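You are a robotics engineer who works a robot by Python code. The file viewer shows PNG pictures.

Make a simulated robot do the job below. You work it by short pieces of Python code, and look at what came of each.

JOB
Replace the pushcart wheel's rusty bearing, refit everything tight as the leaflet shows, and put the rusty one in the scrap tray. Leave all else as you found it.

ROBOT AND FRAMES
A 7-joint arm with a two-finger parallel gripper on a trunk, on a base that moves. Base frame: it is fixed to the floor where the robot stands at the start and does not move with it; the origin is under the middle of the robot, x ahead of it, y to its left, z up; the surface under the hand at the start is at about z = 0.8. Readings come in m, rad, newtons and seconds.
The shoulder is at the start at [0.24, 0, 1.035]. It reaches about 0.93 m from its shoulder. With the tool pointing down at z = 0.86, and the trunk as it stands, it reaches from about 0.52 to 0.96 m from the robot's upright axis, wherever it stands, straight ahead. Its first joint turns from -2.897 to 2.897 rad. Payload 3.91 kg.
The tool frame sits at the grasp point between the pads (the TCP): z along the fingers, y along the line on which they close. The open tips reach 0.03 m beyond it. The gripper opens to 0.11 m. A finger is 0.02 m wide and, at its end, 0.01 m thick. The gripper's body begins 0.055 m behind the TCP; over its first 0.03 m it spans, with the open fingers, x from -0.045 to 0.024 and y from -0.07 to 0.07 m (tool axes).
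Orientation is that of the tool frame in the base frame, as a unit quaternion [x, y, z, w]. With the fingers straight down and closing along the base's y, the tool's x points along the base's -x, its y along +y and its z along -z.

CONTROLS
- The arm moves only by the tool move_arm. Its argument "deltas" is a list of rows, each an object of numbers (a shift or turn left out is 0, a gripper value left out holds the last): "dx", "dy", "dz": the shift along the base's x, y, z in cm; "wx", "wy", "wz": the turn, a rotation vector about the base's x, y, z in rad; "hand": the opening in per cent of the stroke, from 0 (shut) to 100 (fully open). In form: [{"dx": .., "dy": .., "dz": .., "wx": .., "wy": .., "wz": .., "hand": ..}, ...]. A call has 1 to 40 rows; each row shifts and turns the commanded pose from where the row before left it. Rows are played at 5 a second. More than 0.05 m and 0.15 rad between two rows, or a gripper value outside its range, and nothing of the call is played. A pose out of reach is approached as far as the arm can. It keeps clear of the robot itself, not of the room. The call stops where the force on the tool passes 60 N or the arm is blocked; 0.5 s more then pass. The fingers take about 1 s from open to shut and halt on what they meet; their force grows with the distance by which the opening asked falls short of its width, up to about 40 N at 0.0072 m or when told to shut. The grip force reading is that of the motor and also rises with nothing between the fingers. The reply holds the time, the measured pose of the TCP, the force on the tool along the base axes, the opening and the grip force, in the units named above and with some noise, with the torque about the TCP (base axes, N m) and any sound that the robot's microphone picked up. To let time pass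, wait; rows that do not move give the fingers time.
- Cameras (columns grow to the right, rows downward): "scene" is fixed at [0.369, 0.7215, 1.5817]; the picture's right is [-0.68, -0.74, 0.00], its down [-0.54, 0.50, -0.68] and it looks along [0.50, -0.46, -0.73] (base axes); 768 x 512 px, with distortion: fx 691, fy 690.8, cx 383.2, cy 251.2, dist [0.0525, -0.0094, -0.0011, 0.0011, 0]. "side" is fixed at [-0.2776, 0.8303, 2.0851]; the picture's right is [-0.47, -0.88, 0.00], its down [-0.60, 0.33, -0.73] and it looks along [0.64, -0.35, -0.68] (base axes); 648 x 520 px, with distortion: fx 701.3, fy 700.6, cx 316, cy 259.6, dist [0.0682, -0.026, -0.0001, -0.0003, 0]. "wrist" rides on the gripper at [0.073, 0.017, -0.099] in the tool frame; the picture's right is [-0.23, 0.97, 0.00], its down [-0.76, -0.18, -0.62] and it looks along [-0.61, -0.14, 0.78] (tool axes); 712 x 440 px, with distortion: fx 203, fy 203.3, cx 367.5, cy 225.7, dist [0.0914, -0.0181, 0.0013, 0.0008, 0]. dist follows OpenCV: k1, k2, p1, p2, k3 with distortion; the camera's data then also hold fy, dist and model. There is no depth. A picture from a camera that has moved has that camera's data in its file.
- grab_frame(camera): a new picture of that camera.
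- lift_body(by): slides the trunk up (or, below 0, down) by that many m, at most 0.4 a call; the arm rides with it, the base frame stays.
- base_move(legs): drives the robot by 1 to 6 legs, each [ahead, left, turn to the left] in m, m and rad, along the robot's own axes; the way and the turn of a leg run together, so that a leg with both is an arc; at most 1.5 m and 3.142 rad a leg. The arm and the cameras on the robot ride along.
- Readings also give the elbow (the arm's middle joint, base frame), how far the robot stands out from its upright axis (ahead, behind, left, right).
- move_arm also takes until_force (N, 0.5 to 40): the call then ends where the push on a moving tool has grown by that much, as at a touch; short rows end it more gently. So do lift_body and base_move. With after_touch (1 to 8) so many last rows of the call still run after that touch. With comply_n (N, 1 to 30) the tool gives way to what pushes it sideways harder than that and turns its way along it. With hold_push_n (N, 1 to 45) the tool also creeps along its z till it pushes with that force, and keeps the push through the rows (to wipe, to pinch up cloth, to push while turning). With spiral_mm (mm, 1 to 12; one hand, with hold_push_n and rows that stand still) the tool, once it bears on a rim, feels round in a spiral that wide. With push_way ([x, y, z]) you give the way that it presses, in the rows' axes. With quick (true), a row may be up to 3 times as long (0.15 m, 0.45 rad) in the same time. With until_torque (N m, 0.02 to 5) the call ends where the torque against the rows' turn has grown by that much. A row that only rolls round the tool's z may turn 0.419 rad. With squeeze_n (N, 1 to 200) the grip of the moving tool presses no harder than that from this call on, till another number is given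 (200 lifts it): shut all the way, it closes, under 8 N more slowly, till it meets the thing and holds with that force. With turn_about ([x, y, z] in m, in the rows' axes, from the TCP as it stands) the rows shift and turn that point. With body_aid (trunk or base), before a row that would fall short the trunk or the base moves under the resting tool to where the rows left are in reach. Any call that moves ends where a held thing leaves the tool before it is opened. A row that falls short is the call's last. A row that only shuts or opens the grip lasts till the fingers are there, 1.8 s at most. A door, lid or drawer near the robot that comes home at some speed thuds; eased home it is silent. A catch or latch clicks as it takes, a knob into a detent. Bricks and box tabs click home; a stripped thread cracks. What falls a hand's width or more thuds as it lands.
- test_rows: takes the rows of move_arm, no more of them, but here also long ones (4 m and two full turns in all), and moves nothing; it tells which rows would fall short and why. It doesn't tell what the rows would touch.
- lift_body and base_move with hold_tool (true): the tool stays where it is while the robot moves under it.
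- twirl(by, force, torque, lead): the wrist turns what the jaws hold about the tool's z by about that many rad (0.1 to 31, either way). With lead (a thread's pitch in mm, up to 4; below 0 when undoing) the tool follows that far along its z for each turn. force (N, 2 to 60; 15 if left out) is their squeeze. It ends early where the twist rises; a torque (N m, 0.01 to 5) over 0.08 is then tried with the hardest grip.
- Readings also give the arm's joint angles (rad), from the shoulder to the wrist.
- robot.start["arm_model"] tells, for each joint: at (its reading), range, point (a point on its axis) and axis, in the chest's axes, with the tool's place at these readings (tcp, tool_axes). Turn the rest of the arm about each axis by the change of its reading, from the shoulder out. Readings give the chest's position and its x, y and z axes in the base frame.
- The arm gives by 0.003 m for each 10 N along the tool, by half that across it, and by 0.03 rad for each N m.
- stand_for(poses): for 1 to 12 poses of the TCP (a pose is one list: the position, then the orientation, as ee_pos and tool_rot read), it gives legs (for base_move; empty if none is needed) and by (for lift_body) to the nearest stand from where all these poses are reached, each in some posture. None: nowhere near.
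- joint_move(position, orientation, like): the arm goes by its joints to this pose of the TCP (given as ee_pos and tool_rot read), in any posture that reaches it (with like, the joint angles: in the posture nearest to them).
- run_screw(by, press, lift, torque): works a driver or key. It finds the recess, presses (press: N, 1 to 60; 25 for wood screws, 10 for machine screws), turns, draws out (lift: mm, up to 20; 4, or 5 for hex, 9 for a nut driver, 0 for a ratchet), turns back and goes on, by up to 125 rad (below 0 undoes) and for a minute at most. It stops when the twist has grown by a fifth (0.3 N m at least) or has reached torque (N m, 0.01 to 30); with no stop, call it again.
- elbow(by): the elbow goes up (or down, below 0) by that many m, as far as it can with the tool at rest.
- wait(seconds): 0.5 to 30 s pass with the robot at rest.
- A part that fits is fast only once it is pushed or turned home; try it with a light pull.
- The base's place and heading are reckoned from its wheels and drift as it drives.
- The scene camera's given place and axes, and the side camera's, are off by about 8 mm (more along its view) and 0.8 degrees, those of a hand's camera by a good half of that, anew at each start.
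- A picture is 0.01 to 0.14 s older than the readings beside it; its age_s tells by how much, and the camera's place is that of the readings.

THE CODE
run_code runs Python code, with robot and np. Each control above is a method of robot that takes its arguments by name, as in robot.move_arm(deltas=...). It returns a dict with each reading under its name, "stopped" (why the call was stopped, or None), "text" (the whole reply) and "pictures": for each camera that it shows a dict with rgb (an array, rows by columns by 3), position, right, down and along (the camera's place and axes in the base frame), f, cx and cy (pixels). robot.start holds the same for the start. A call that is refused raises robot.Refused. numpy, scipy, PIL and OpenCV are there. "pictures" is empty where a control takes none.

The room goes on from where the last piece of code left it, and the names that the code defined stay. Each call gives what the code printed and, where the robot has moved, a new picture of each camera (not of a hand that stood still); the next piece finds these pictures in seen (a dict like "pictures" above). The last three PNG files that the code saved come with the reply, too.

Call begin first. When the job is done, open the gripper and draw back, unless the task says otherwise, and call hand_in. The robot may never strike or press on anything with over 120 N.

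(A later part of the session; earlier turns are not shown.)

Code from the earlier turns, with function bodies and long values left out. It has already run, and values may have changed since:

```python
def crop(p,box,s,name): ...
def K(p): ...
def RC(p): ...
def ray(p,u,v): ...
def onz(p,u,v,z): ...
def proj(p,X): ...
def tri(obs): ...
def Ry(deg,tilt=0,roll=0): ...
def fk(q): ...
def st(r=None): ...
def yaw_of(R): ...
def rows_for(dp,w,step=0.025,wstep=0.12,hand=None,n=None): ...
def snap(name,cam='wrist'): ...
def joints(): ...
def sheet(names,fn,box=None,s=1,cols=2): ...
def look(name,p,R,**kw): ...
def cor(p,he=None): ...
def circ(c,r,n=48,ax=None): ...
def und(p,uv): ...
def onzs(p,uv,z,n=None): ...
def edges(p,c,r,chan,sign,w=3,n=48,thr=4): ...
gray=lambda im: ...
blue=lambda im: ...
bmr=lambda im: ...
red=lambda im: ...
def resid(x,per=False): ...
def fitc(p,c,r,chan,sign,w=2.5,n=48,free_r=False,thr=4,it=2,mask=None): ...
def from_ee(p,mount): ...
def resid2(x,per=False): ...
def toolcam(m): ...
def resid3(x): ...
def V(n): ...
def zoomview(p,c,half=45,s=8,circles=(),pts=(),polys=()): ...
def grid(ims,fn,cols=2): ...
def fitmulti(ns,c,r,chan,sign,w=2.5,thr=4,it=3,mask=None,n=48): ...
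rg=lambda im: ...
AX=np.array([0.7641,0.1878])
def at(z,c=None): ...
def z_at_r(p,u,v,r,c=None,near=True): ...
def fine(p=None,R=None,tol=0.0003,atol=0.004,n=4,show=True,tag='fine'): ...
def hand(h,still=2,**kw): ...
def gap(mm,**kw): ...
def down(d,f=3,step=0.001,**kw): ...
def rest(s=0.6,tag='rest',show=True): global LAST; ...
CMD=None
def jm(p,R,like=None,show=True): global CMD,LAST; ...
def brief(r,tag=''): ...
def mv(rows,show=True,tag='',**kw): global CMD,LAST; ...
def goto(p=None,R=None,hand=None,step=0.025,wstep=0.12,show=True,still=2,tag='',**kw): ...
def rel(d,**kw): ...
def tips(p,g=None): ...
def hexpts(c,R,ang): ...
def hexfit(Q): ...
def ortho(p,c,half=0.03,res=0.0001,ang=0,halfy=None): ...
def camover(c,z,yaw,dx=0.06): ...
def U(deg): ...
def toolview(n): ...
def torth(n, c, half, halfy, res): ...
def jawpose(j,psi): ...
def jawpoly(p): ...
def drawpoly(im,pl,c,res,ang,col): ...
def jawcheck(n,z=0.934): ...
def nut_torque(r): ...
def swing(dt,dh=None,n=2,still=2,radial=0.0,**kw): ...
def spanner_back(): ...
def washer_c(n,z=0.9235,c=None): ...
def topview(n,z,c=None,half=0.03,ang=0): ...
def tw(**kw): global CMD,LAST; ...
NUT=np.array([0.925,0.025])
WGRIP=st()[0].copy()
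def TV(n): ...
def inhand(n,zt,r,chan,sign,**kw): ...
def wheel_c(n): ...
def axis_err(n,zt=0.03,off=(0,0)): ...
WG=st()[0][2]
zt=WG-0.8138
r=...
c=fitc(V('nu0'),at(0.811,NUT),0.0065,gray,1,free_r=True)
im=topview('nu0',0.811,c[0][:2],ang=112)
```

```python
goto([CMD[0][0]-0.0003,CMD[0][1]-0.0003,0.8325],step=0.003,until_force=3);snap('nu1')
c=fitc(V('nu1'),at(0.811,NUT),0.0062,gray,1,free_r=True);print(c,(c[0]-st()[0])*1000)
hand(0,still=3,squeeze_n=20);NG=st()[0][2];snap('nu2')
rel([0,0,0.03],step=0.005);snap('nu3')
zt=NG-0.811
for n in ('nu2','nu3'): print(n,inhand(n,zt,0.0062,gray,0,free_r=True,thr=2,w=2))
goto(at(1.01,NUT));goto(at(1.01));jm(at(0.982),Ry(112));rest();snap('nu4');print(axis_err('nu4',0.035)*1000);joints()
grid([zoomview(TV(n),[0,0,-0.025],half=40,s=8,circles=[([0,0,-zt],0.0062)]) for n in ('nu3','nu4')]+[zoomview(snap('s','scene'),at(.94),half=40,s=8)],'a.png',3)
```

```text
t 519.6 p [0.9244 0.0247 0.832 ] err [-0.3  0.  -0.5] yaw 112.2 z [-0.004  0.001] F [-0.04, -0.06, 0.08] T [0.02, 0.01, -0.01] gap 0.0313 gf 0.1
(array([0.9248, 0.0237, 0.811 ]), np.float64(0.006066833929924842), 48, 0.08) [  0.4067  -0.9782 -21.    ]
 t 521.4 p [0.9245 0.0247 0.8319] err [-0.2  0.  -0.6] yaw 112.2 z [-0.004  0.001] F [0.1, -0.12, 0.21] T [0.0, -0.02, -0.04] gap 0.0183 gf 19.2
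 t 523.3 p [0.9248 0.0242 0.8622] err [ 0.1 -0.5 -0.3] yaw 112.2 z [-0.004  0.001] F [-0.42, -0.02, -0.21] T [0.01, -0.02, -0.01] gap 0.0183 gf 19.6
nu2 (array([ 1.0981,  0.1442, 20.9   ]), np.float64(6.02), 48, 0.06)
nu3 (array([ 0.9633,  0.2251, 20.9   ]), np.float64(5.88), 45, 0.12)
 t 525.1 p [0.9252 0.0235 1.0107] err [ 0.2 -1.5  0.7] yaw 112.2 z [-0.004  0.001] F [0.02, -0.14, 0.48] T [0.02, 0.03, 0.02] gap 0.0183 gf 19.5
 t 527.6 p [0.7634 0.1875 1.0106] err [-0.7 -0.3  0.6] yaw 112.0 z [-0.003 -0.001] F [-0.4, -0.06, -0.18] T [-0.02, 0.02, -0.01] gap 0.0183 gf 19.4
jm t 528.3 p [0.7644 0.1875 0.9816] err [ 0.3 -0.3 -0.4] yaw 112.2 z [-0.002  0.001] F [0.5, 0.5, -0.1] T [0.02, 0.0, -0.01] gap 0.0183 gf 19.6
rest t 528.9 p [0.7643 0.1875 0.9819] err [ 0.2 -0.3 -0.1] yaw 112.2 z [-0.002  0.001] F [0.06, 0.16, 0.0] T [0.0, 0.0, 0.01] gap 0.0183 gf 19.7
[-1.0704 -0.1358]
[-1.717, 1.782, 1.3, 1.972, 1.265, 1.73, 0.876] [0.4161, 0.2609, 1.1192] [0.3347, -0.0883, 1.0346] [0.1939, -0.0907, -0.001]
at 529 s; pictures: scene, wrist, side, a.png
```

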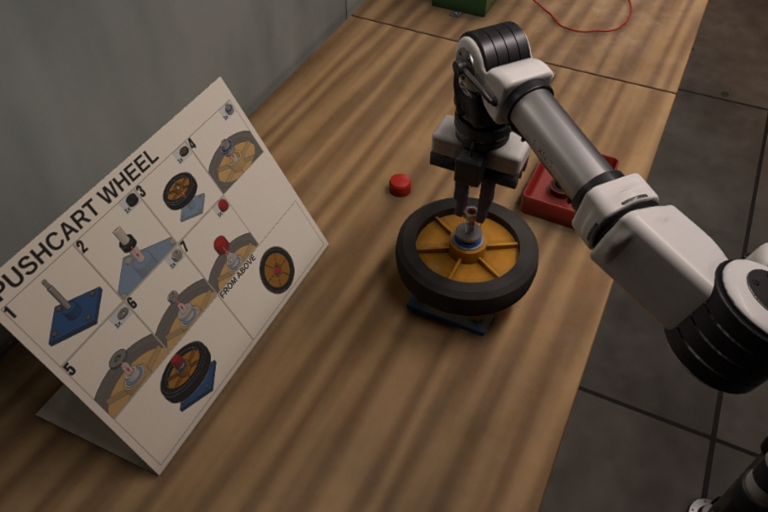

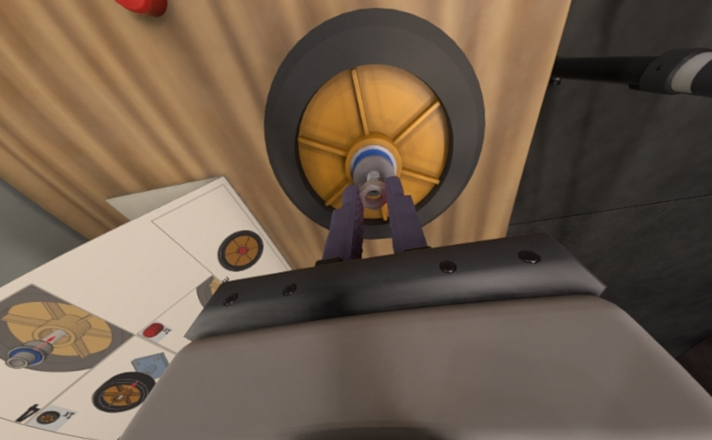

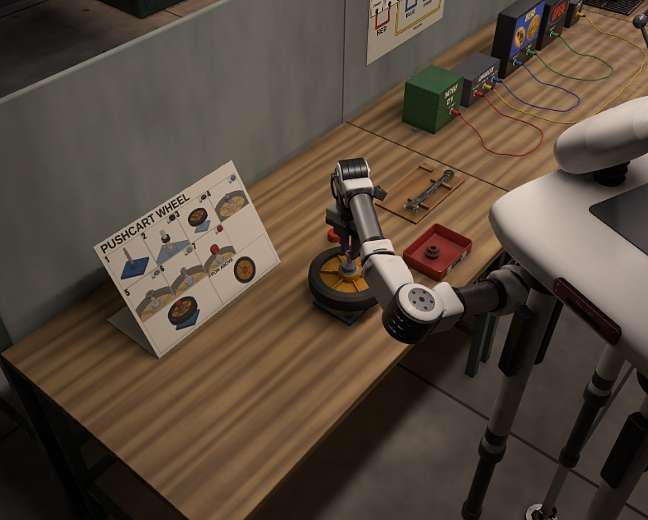

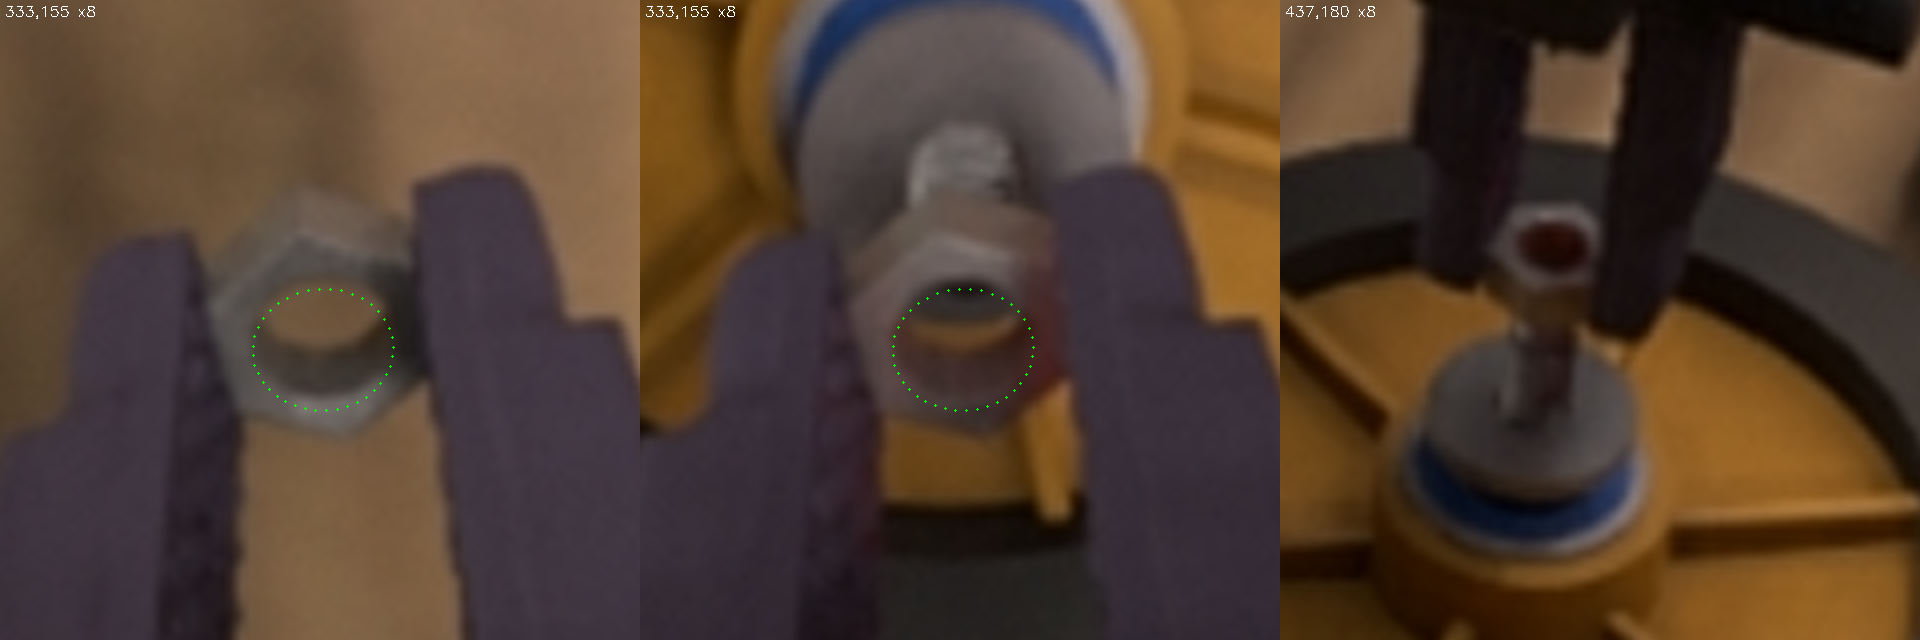

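```python
rel([-0.0010,0.0014,-0.005],step=0.002);snap('nu5');print(axis_err('nu5',0.035)*1000)
r=down(0.02,f=2.5,step=0.0007);rest();snap('nu6');print(axis_err('nu6',0.035)*1000)
grid([zoomview(TV(n),[0,0,-0.025],half=40,s=8) for n in ('nu5','nu6')]+[zoomview(snap('s','scene'),at(.94),half=40,s=8)],'a.png',3)
```

```text
t 529.9 p [0.7637 0.1885 0.977 ] err [ 0.6 -0.7  0. ] yaw 112.2 z [-0.001 -0.002] F [-0.18, -0.15, 0.11] T [-0.03, -0.02, 0.02] gap 0.0183 gf 19.1
[-0.251  -1.1733]
 t 532.2 p [0.763  0.1888 0.9713] err [-0.1 -0.4  0. ] yaw 112.2 z [-0.001 -0.002] F [0.4, -1.0, 0.6] T [-0.01, -0.02, -0.02] gap 0.0183 gf 19.8
   >> stopped in row 9: the force on the tool changed by as much as was asked; the commanded pose now lies on the row's line, as far along as the tool got
rest t 532.8 p [0.763  0.1888 0.9713] err [-0.1 -0.4  0. ] yaw 112.0 z [-0.001 -0.002] F [0.68, -1.19, -0.56] T [-0.06, -0.07, -0.03] gap 0.0183 gf 19.2
[ 0.1801 -1.236 ]
at 533 s; pictures: scene, wrist, side, a.png
```

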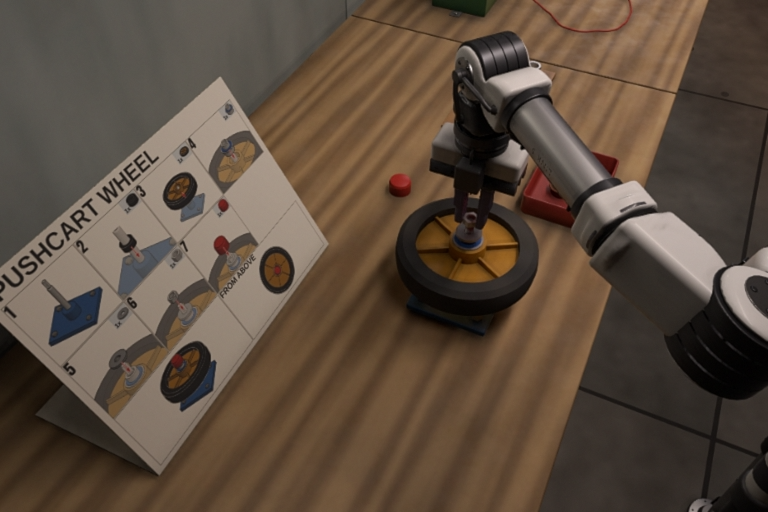

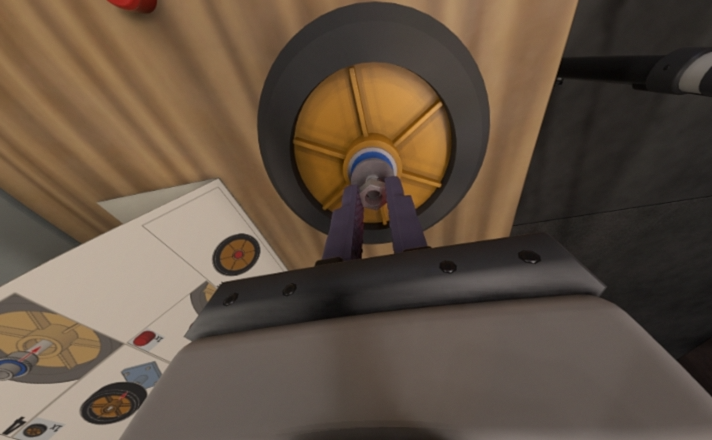

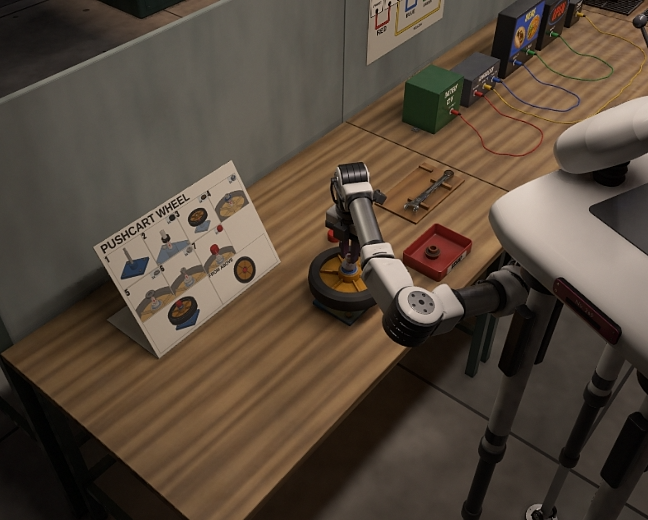

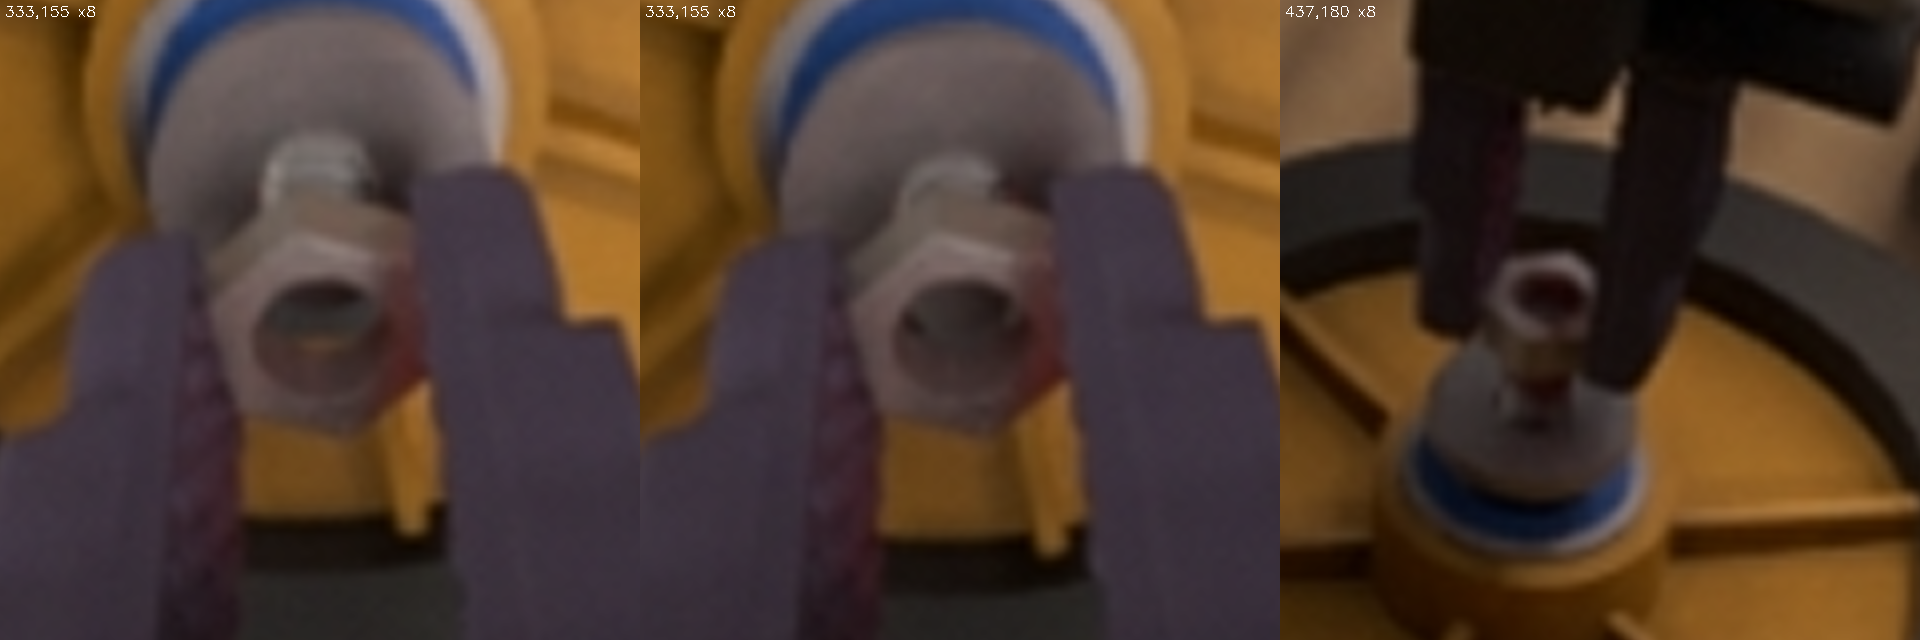

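```python
rel([0.0003,-0.0005,0],still=3)
r=down(0.014,f=4,step=0.0007);rest();snap('nu7');print(axis_err('nu7',0.035)*1000)
grid([zoomview(TV(n),[0,0,-0.025],half=40,s=8) for n in ('nu7',)]+[zoomview(snap('s','scene'),at(.94),half=40,s=8)],'a.png',2)
```

```text
t 533.7 p [0.763  0.1888 0.9713] err [-0.4  0.1  0. ] yaw 112.2 z [-0.001 -0.002] F [0.26, -0.87, -0.25] T [-0.03, -0.03, 0.01] gap 0.0183 gf 19.3
 t 537.4 p [0.7629 0.187  0.9632] err [-0.5 -1.7  0. ] yaw 112.0 z [-0.001 -0.002] F [0.2, 0.0, 0.7] T [-0.03, 0.04, 0.02] gap 0.0183 gf 19.0
   >> stopped in row 16: the force on the tool changed by as much as was asked; the commanded pose now lies on the row's line, as far along as the tool got
rest t 538.0 p [0.763  0.1871 0.9632] err [-0.4 -1.6  0. ] yaw 112.0 z [-0.004 -0.002] F [-1.1, -1.6, 0.09] T [-0.05, 0.05, 0.0] gap 0.0183 gf 19.6
[-0.0648 -0.7294]
at 538 s; pictures: scene, wrist, side, a.png
```

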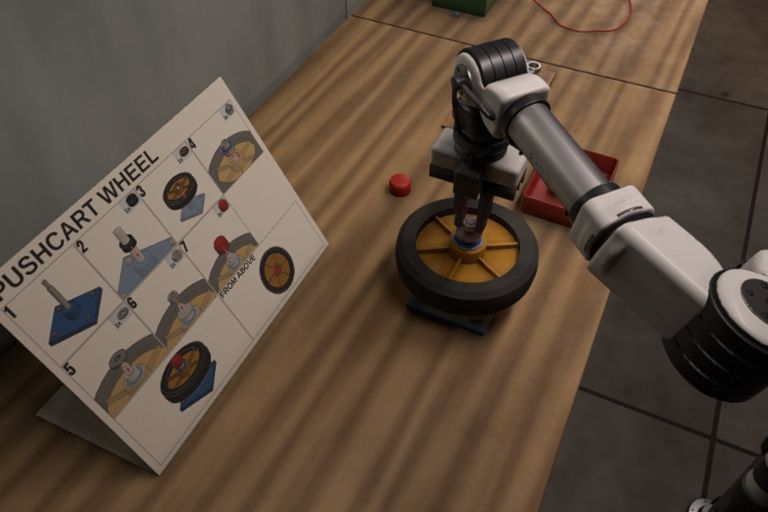

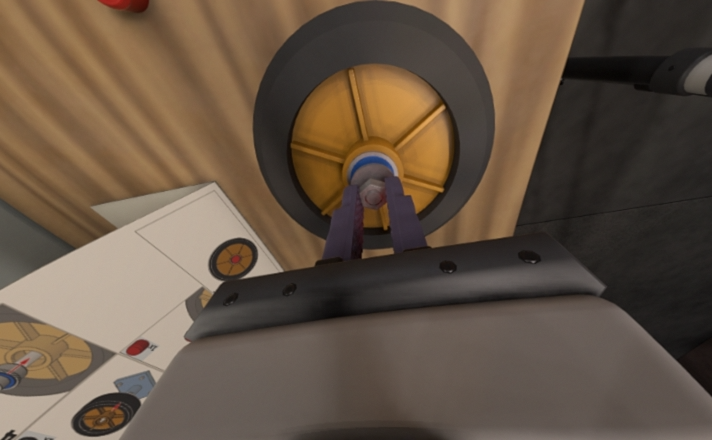

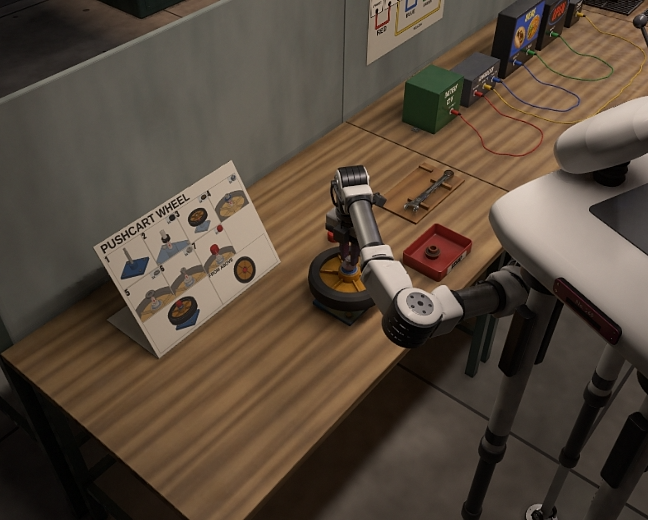

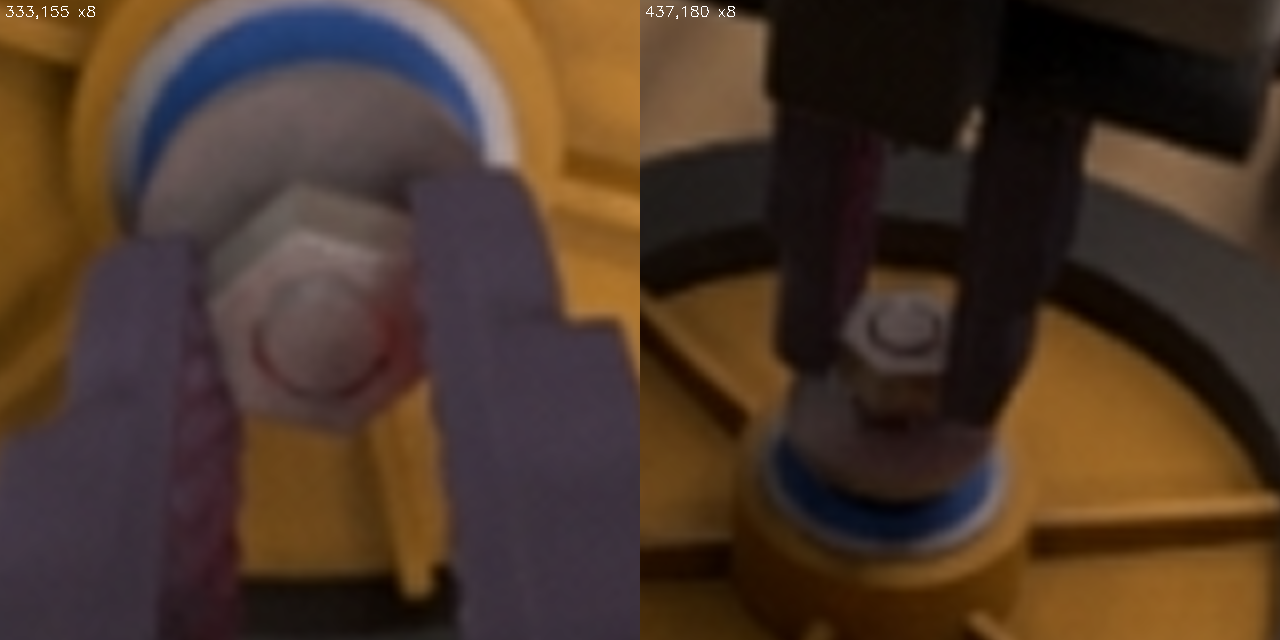

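```python
gap(27);snap('nu8');e=axis_err('nu8',0.03)-np.array([-0.0003,-0.0004]);print(e*1000)
rel([e[0]+0.0003,e[1]-0.0003,0.0005],still=3);snap('nu8');print(axis_err('nu8',0.03)*1000)
hand(0,still=3,squeeze_n=15)
r=mv(rows_for([0,0,0],[0,0,-np.radians(90)],wstep=0.1)+[{},{}],hold_push_n=4,until_torque=0.25);joints();snap('nu9')
grid([zoomview(TV(n),[0,0,-0.025],half=40,s=8) for n in ('nu8','nu9')]+[zoomview(snap('s','scene'),at(.94),half=40,s=8)],'a.png',3)
```

```text
t 539.1 p [0.7634 0.1898 0.9632] err [-0.   1.1  0. ] yaw 112.0 z [-0.004 -0.002] F [-0.35, -0.55, -0.04] T [0.03, 0.01, 0.02] gap 0.0274 gf 0.1
[-0.4505 -1.1013]
 t 540.0 p [0.7646 0.1883 0.9638] err [1.4 1.  0.1] yaw 112.0 z [-0.004 -0.002] F [0.16, 0.01, -0.52] T [-0.01, 0.0, 0.02] gap 0.0274 gf 0.0
[-0.2055 -0.8467]
 t 542.1 p [0.7646 0.1883 0.9637] err [1.4 1.  0. ] yaw 112.0 z [-0.003 -0.005] F [-0.25, -0.02, -0.11] T [0.02, 0.01, -0.03] gap 0.0186 gf 11.9
 t 546.1 p [0.7646 0.1882 0.9633] err [0. 0. 0.] yaw 21.9 z [-0.002 -0.   ] F [0.94, 0.24, 4.03] T [0.0, 0.01, -0.01] gap 0.0186 gf 11.9
[-1.686, 1.63, 1.251, 1.995, 1.379, 1.834, 2.414] [0.4276, 0.2719, 1.0655] [0.3345, -0.0884, 1.0348] [0.1939, -0.0907, -0.001]
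at 546 s; pictures: scene, wrist, side, a.png
```

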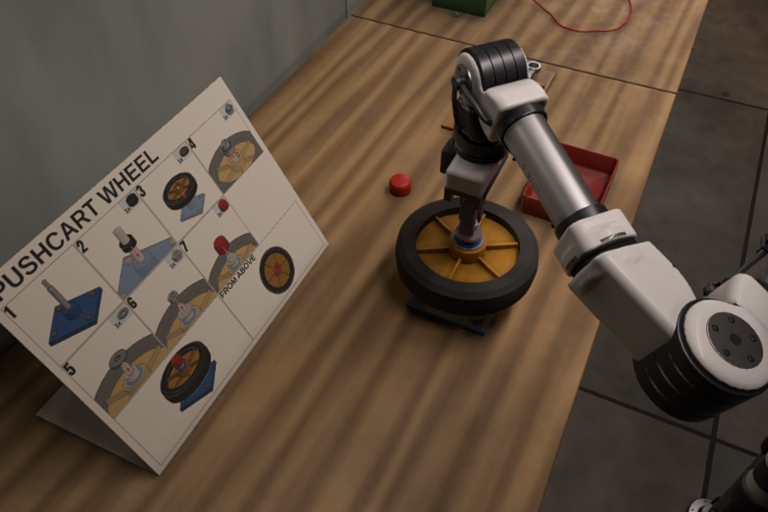

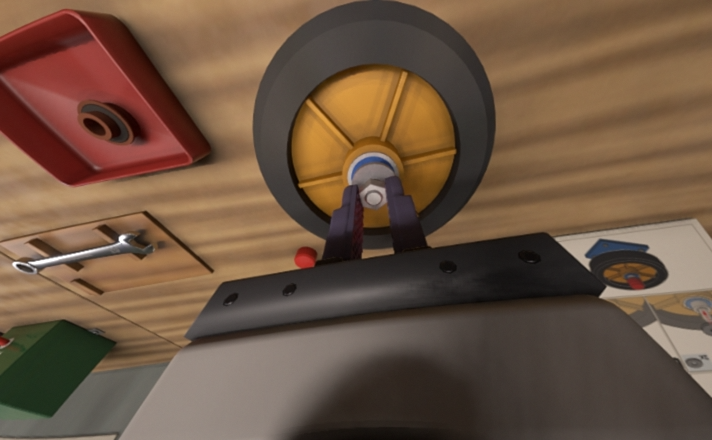

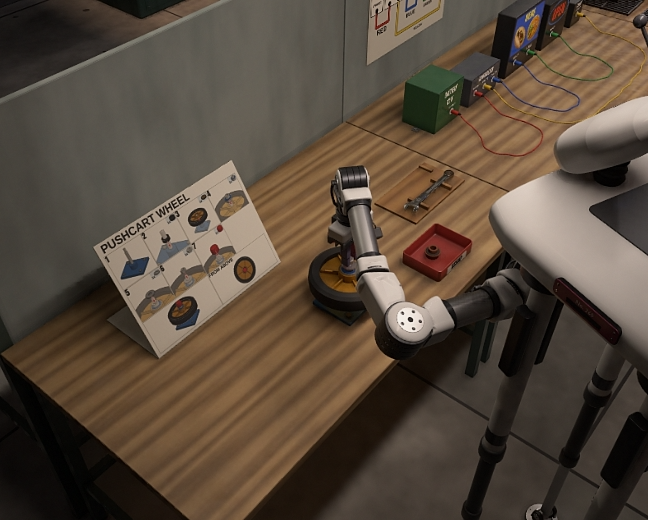

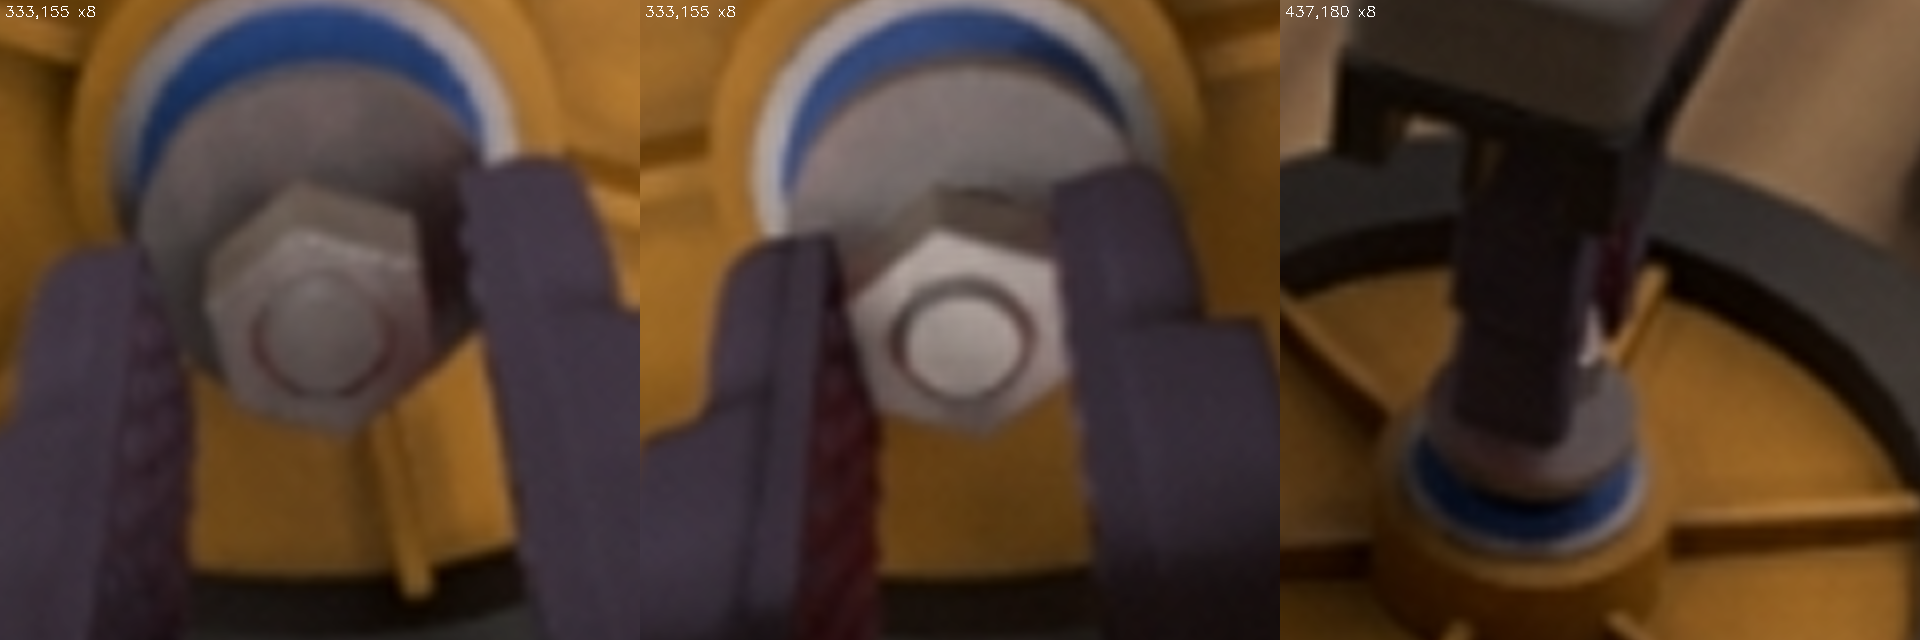

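```python
gap(29);CMD=list(st())
mv(rows_for([0,0,0.0005],[0,0,np.radians(180)],wstep=0.14)+[{},{}]);snap('t');print(axis_err('t',0.03)*1000)
hand(0,still=3,squeeze_n=15)
r=mv(rows_for([0,0,0],[0,0,-np.radians(180)],wstep=0.12)+[{},{}],hold_push_n=4,until_torque=0.25)
r=mv(rows_for([0,0,0.005],[0,0,0],0.0005),until_force=7);rest();snap('nu10')
grid([zoomview(TV(n),[0,0,-0.025],half=40,s=8) for n in ('nu9','nu10')],'a.png',2)
```

```text
t 547.5 p [0.7646 0.1882 0.9633] err [0. 0. 0.] yaw 22.1 z [-0.     0.002] F [0.09, 0.15, 0.34] T [0.01, 0.0, 0.0] gap 0.029 gf 0.0
 t 552.6 p [0.7634 0.1875 0.9623] err [-1.2 -0.7 -1.5] yaw -157.7 z [-0.002 -0.002] F [0.2, 0.28, 0.25] T [-0.02, 0.01, -0.03] gap 0.029 gf 0.1
[1.3182 0.7577]
 t 554.9 p [0.7633 0.1878 0.9621] err [-1.3 -0.4 -1.7] yaw -157.7 z [-0.002 -0.   ] F [-0.1, 0.23, -0.09] T [0.0, 0.04, 0.0] gap 0.0187 gf 12.3
 t 560.9 p [0.7635 0.1889 0.9608] err [0. 0. 0.] yaw 22.3 z [0. 0.] F [2.18, 1.45, 4.61] T [0.13, -0.07, 0.01] gap 0.0187 gf 12.2
 t 563.1 p [0.7635 0.1888 0.9608] err [ 0.  -0.1 -5. ] yaw 22.3 z [0.004 0.003] F [2.6, 3.0, -5.6] T [0.01, -0.07, -0.02] gap 0.0187 gf 11.8
rest t 563.7 p [0.7635 0.1888 0.9608] err [ 0.  -0.1 -5. ] yaw 22.3 z [0.004 0.003] F [2.39, 2.43, -4.28] T [0.07, -0.11, 0.02] gap 0.0187 gf 12.3
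at 564 s; pictures: scene, wrist, side, a.png
```

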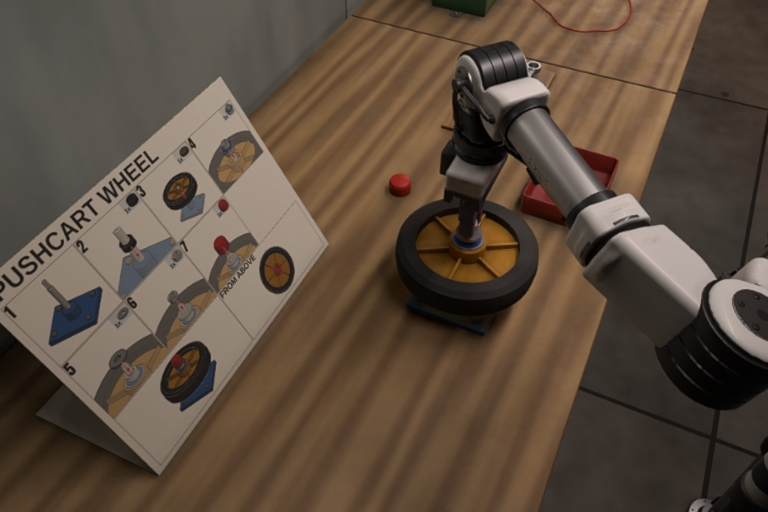

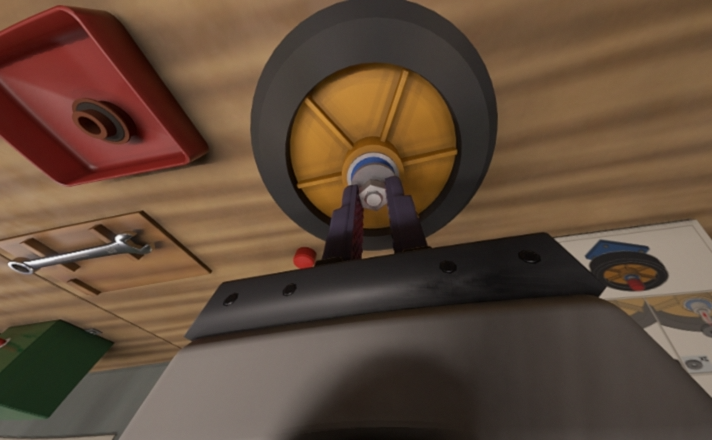

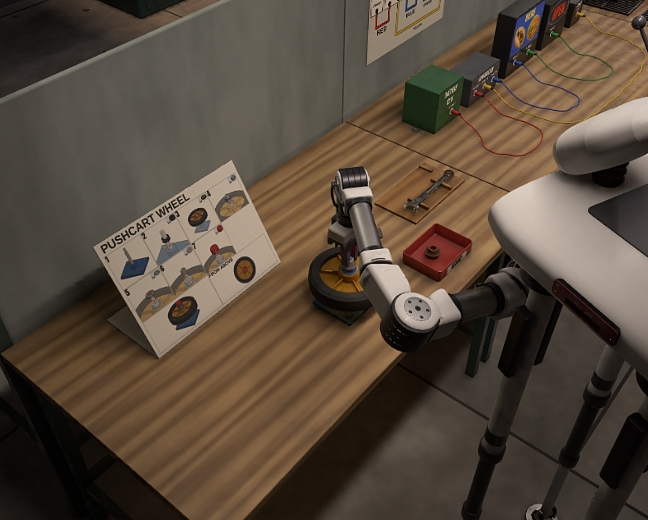

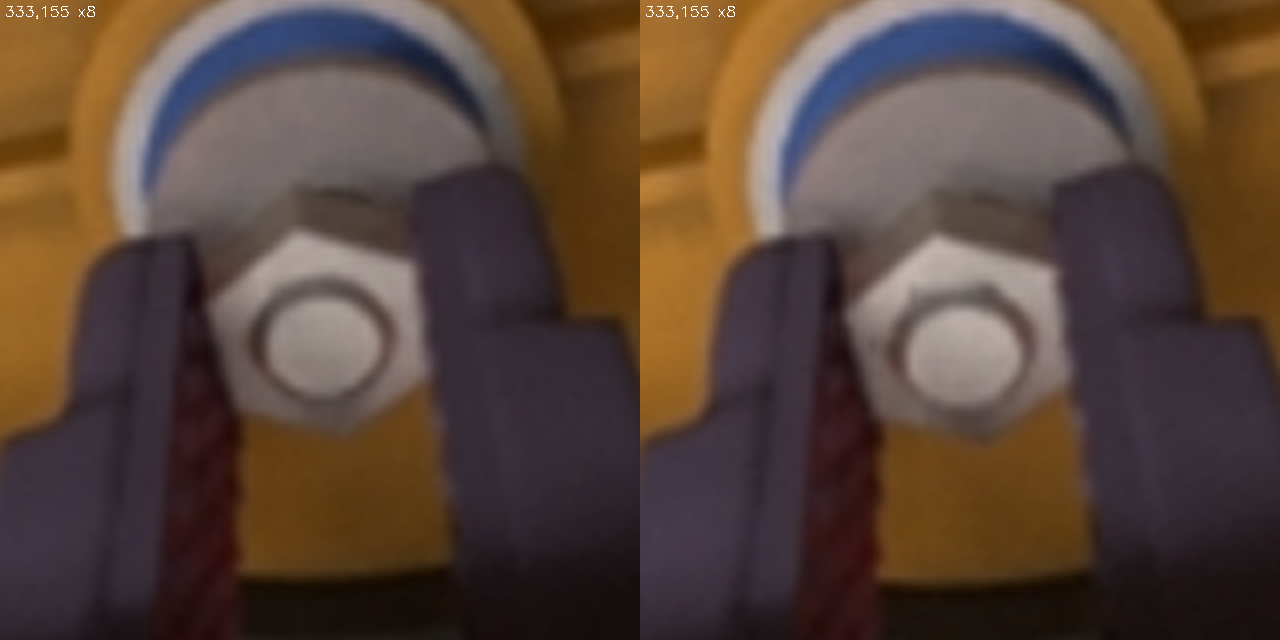

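```python
rel([0,0,-0.002],still=1);gap(29)
goto(at(0.9635),Ry(142),wstep=0.14);snap('t');print(axis_err('t',0.03)*1000)
r=tw(by=28,force=15,lead=1.75);joints();snap('nu11')
grid([zoomview(V('nu11'),at(.93),half=40,s=8),zoomview(snap('s','scene'),at(.94),half=40,s=8)],'a.png',2)
```

```text
t 564.2 p [0.7634 0.1889 0.9608] err [-0.1  0.  -3. ] yaw 22.3 z [0.004 0.003] F [3.5, 1.5, 0.2] T [0.01, -0.09, 0.04] gap 0.0187 gf 12.2
 t 565.8 p [0.7635 0.1889 0.9607] err [ 0.   0.  -3.1] yaw 22.3 z [0.004 0.003] F [0.24, 0.09, 0.01] T [0.02, 0.01, -0.01] gap 0.0283 gf 0.0
 t 569.3 p [0.7631 0.1867 0.9611] err [-1.  -1.1 -2.4] yaw 142.1 z [-0.003 -0.003] F [0.13, 0.11, -0.1] T [0.01, 0.01, 0.01] gap 0.0283 gf 0.1
[1.4881 1.3978]
twirl t 633.4 p [0.7635 0.1889 0.9588] err [0. 0. 0.] yaw 11.5 z [-0.     0.002] F [-0.26, -0.14, -0.01] T [-0.02, -0.01, 0.03] gap 0.0295 gf 0.1
   >> fingers rolled: 11.711
   >> strokes: 8
[-1.649, 1.541, 1.18, 1.991, 1.435, 1.941, 2.578] [0.4386, 0.2731, 1.0287] [0.3351, -0.0873, 1.0276] [0.1939, -0.0907, -0.001]
at 633 s; pictures: scene, wrist, side, a.png
```

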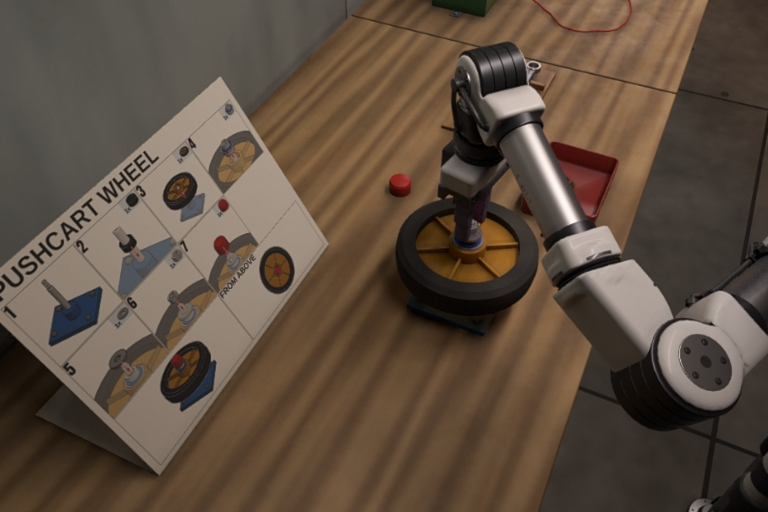

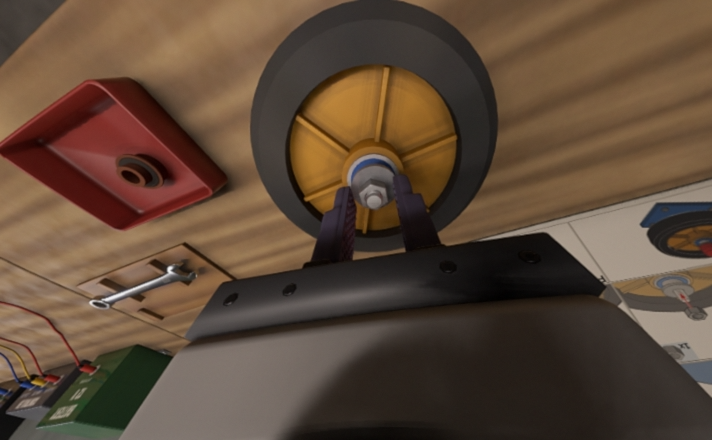

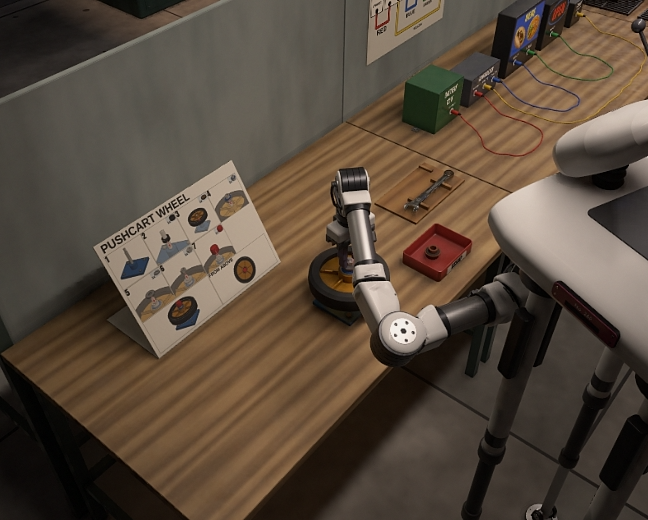

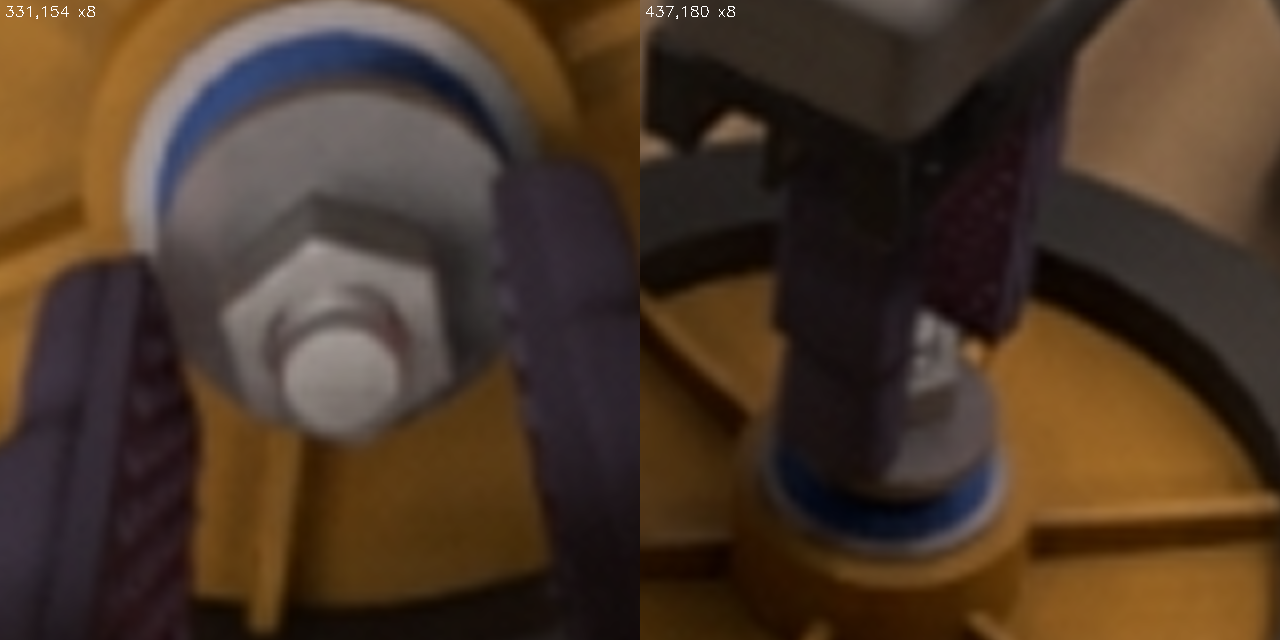

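```python
LAST=robot.elbow(by=0.07);brief(LAST);joints()
r=tw(by=16,force=15,lead=1.75);joints();snap('nu12')
grid([zoomview(V('nu12'),at(.93),half=40,s=8),zoomview(snap('s','scene'),at(.94),half=40,s=8)],'a.png',2)
```

```text
t 634.4 p [0.7637 0.1888 0.9589] err [ 0.2 -0.1  0.1] yaw 11.5 z [-0.002  0.002] F [-0.3, 0.1, -0.5] T [0.04, -0.01, 0.0] gap 0.0295 gf 0.1
[-1.717, 1.747, 1.318, 1.993, 1.306, 1.726, 2.623] [0.4187, 0.2654, 1.0981] [0.3359, -0.0889, 1.0286] [0.1939, -0.0907, -0.001]
twirl t 719.1 p [0.7652 0.1872 0.9562] err [0. 0. 0.] yaw 53.2 z [-0.     0.004] F [-0.05, -0.04, -0.01] T [-0.02, 0.0, 0.0] gap 0.03 gf 0.0
   >> fingers rolled: 8.727
   >> strokes: 11
   >> stopped: it turns too hard, or the strokes slip, at about 0.45 N m
[-1.724, 1.77, 1.34, 1.998, 1.299, 1.696, 1.902] [0.4161, 0.2642, 1.1072] [0.3358, -0.089, 1.0289] [0.1939, -0.0907, -0.001]
at 719 s; pictures: scene, wrist, side, a.png
```

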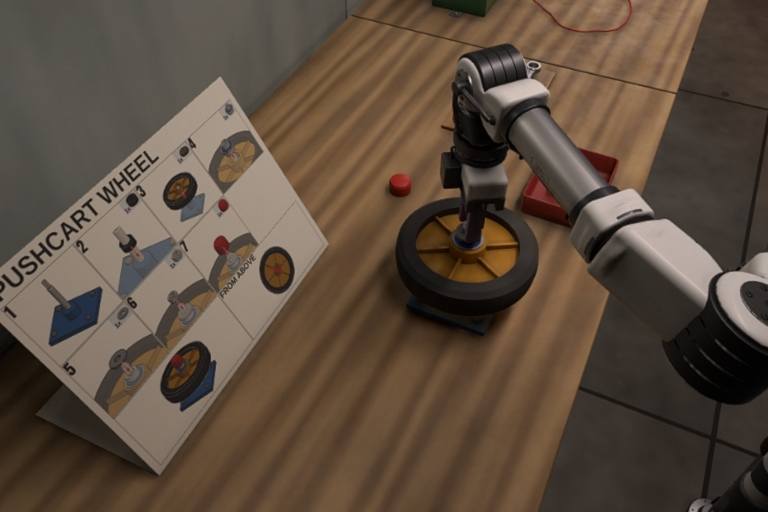

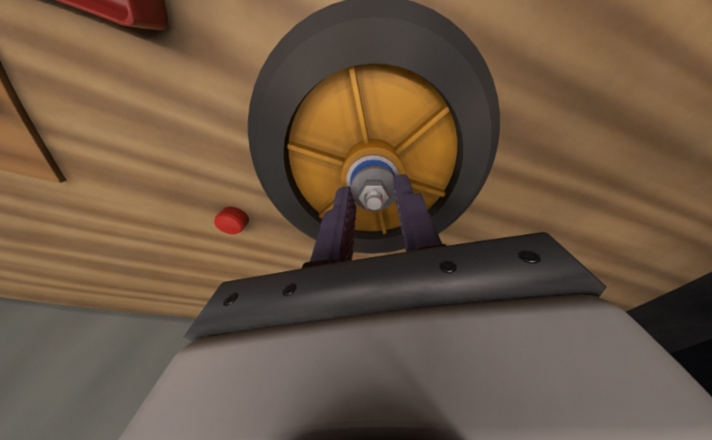

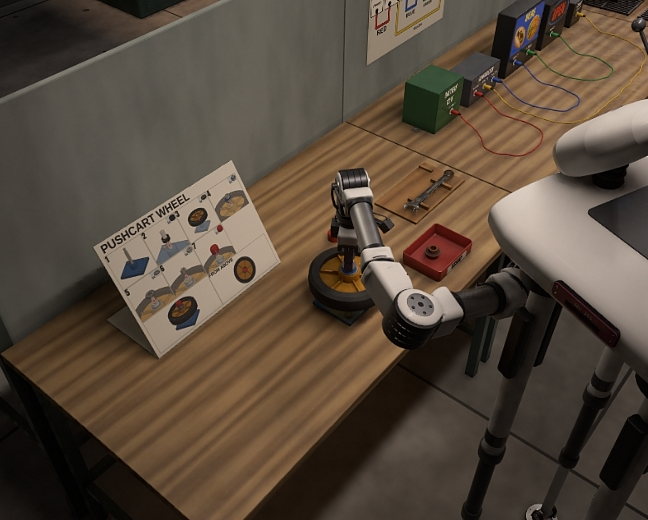

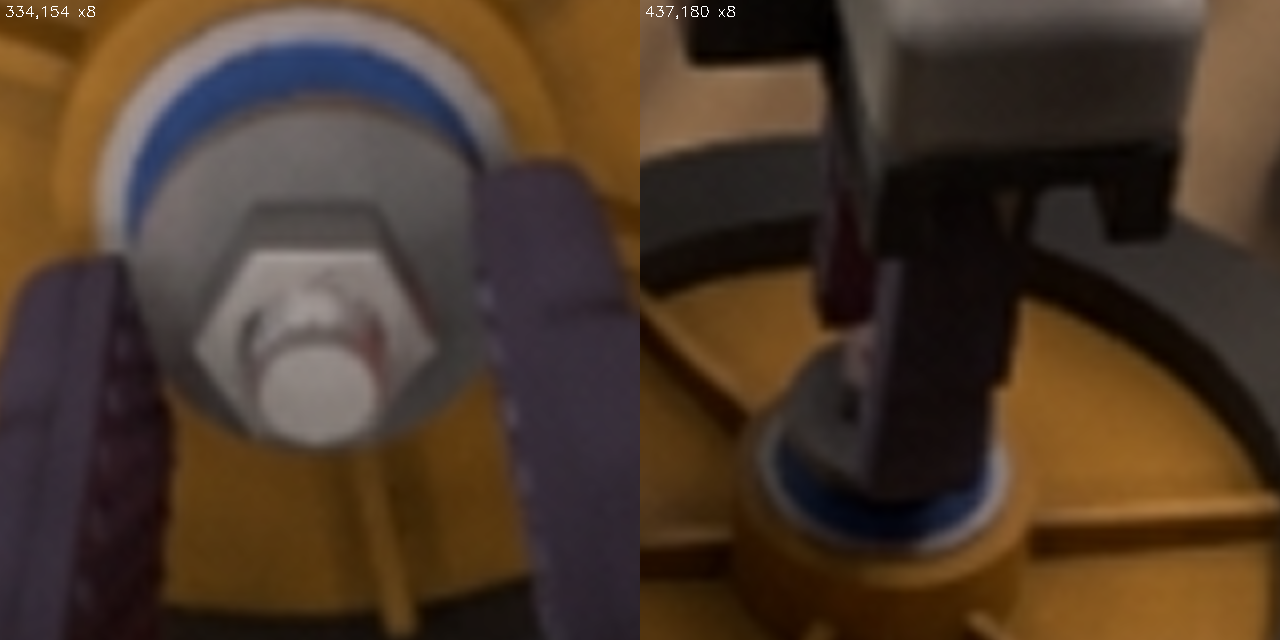

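```python
goto(at(0.985),step=0.01);gap(56,squeeze_n=200)
look('nu13',at(0.985),Ry(60))
look('nu14',at(0.985,AX+0.07*U(112)[:2]),Ry(112));snap('nu14s','scene')
grid([zoomview(V('n2'),at(.93),half=35,s=8),zoomview(V('nu13'),at(.93),half=35,s=8),topview('nu14',0.934,half=0.028)[:560,:560],zoomview(V('nu14s'),at(.93),half=35,s=8)],'a.png',2)
```

```text
t 720.2 p [0.764  0.1889 0.9859] err [-0.1  1.1  0.9] yaw 53.2 z [-0.     0.004] F [-0.08, 0.09, 0.13] T [0.0, -0.01, 0.04] gap 0.03 gf 0.0
 t 721.6 p [0.764  0.1888 0.9859] err [-0.1  1.   0.9] yaw 53.2 z [-0.     0.004] F [-0.04, -0.12, 0.01] T [0.01, 0.03, -0.01] gap 0.0561 gf 0.0
 t 722.5 p [0.7632 0.1888 0.9854] err [-0.9  1.   0.4] yaw 60.0 z [0.001 0.005] F [-0.11, -0.19, 0.1] T [-0.01, -0.01, -0.03] gap 0.0561 gf 0.1
 t 724.8 p [0.7392 0.2542 0.9853] err [1.3 1.5 0.3] yaw 112.3 z [-0.002 -0.003] F [0.4, 0.17, -0.11] T [0.0, -0.02, 0.01] gap 0.0561 gf 0.0
at 725 s; pictures: scene, wrist, side, a.png
```

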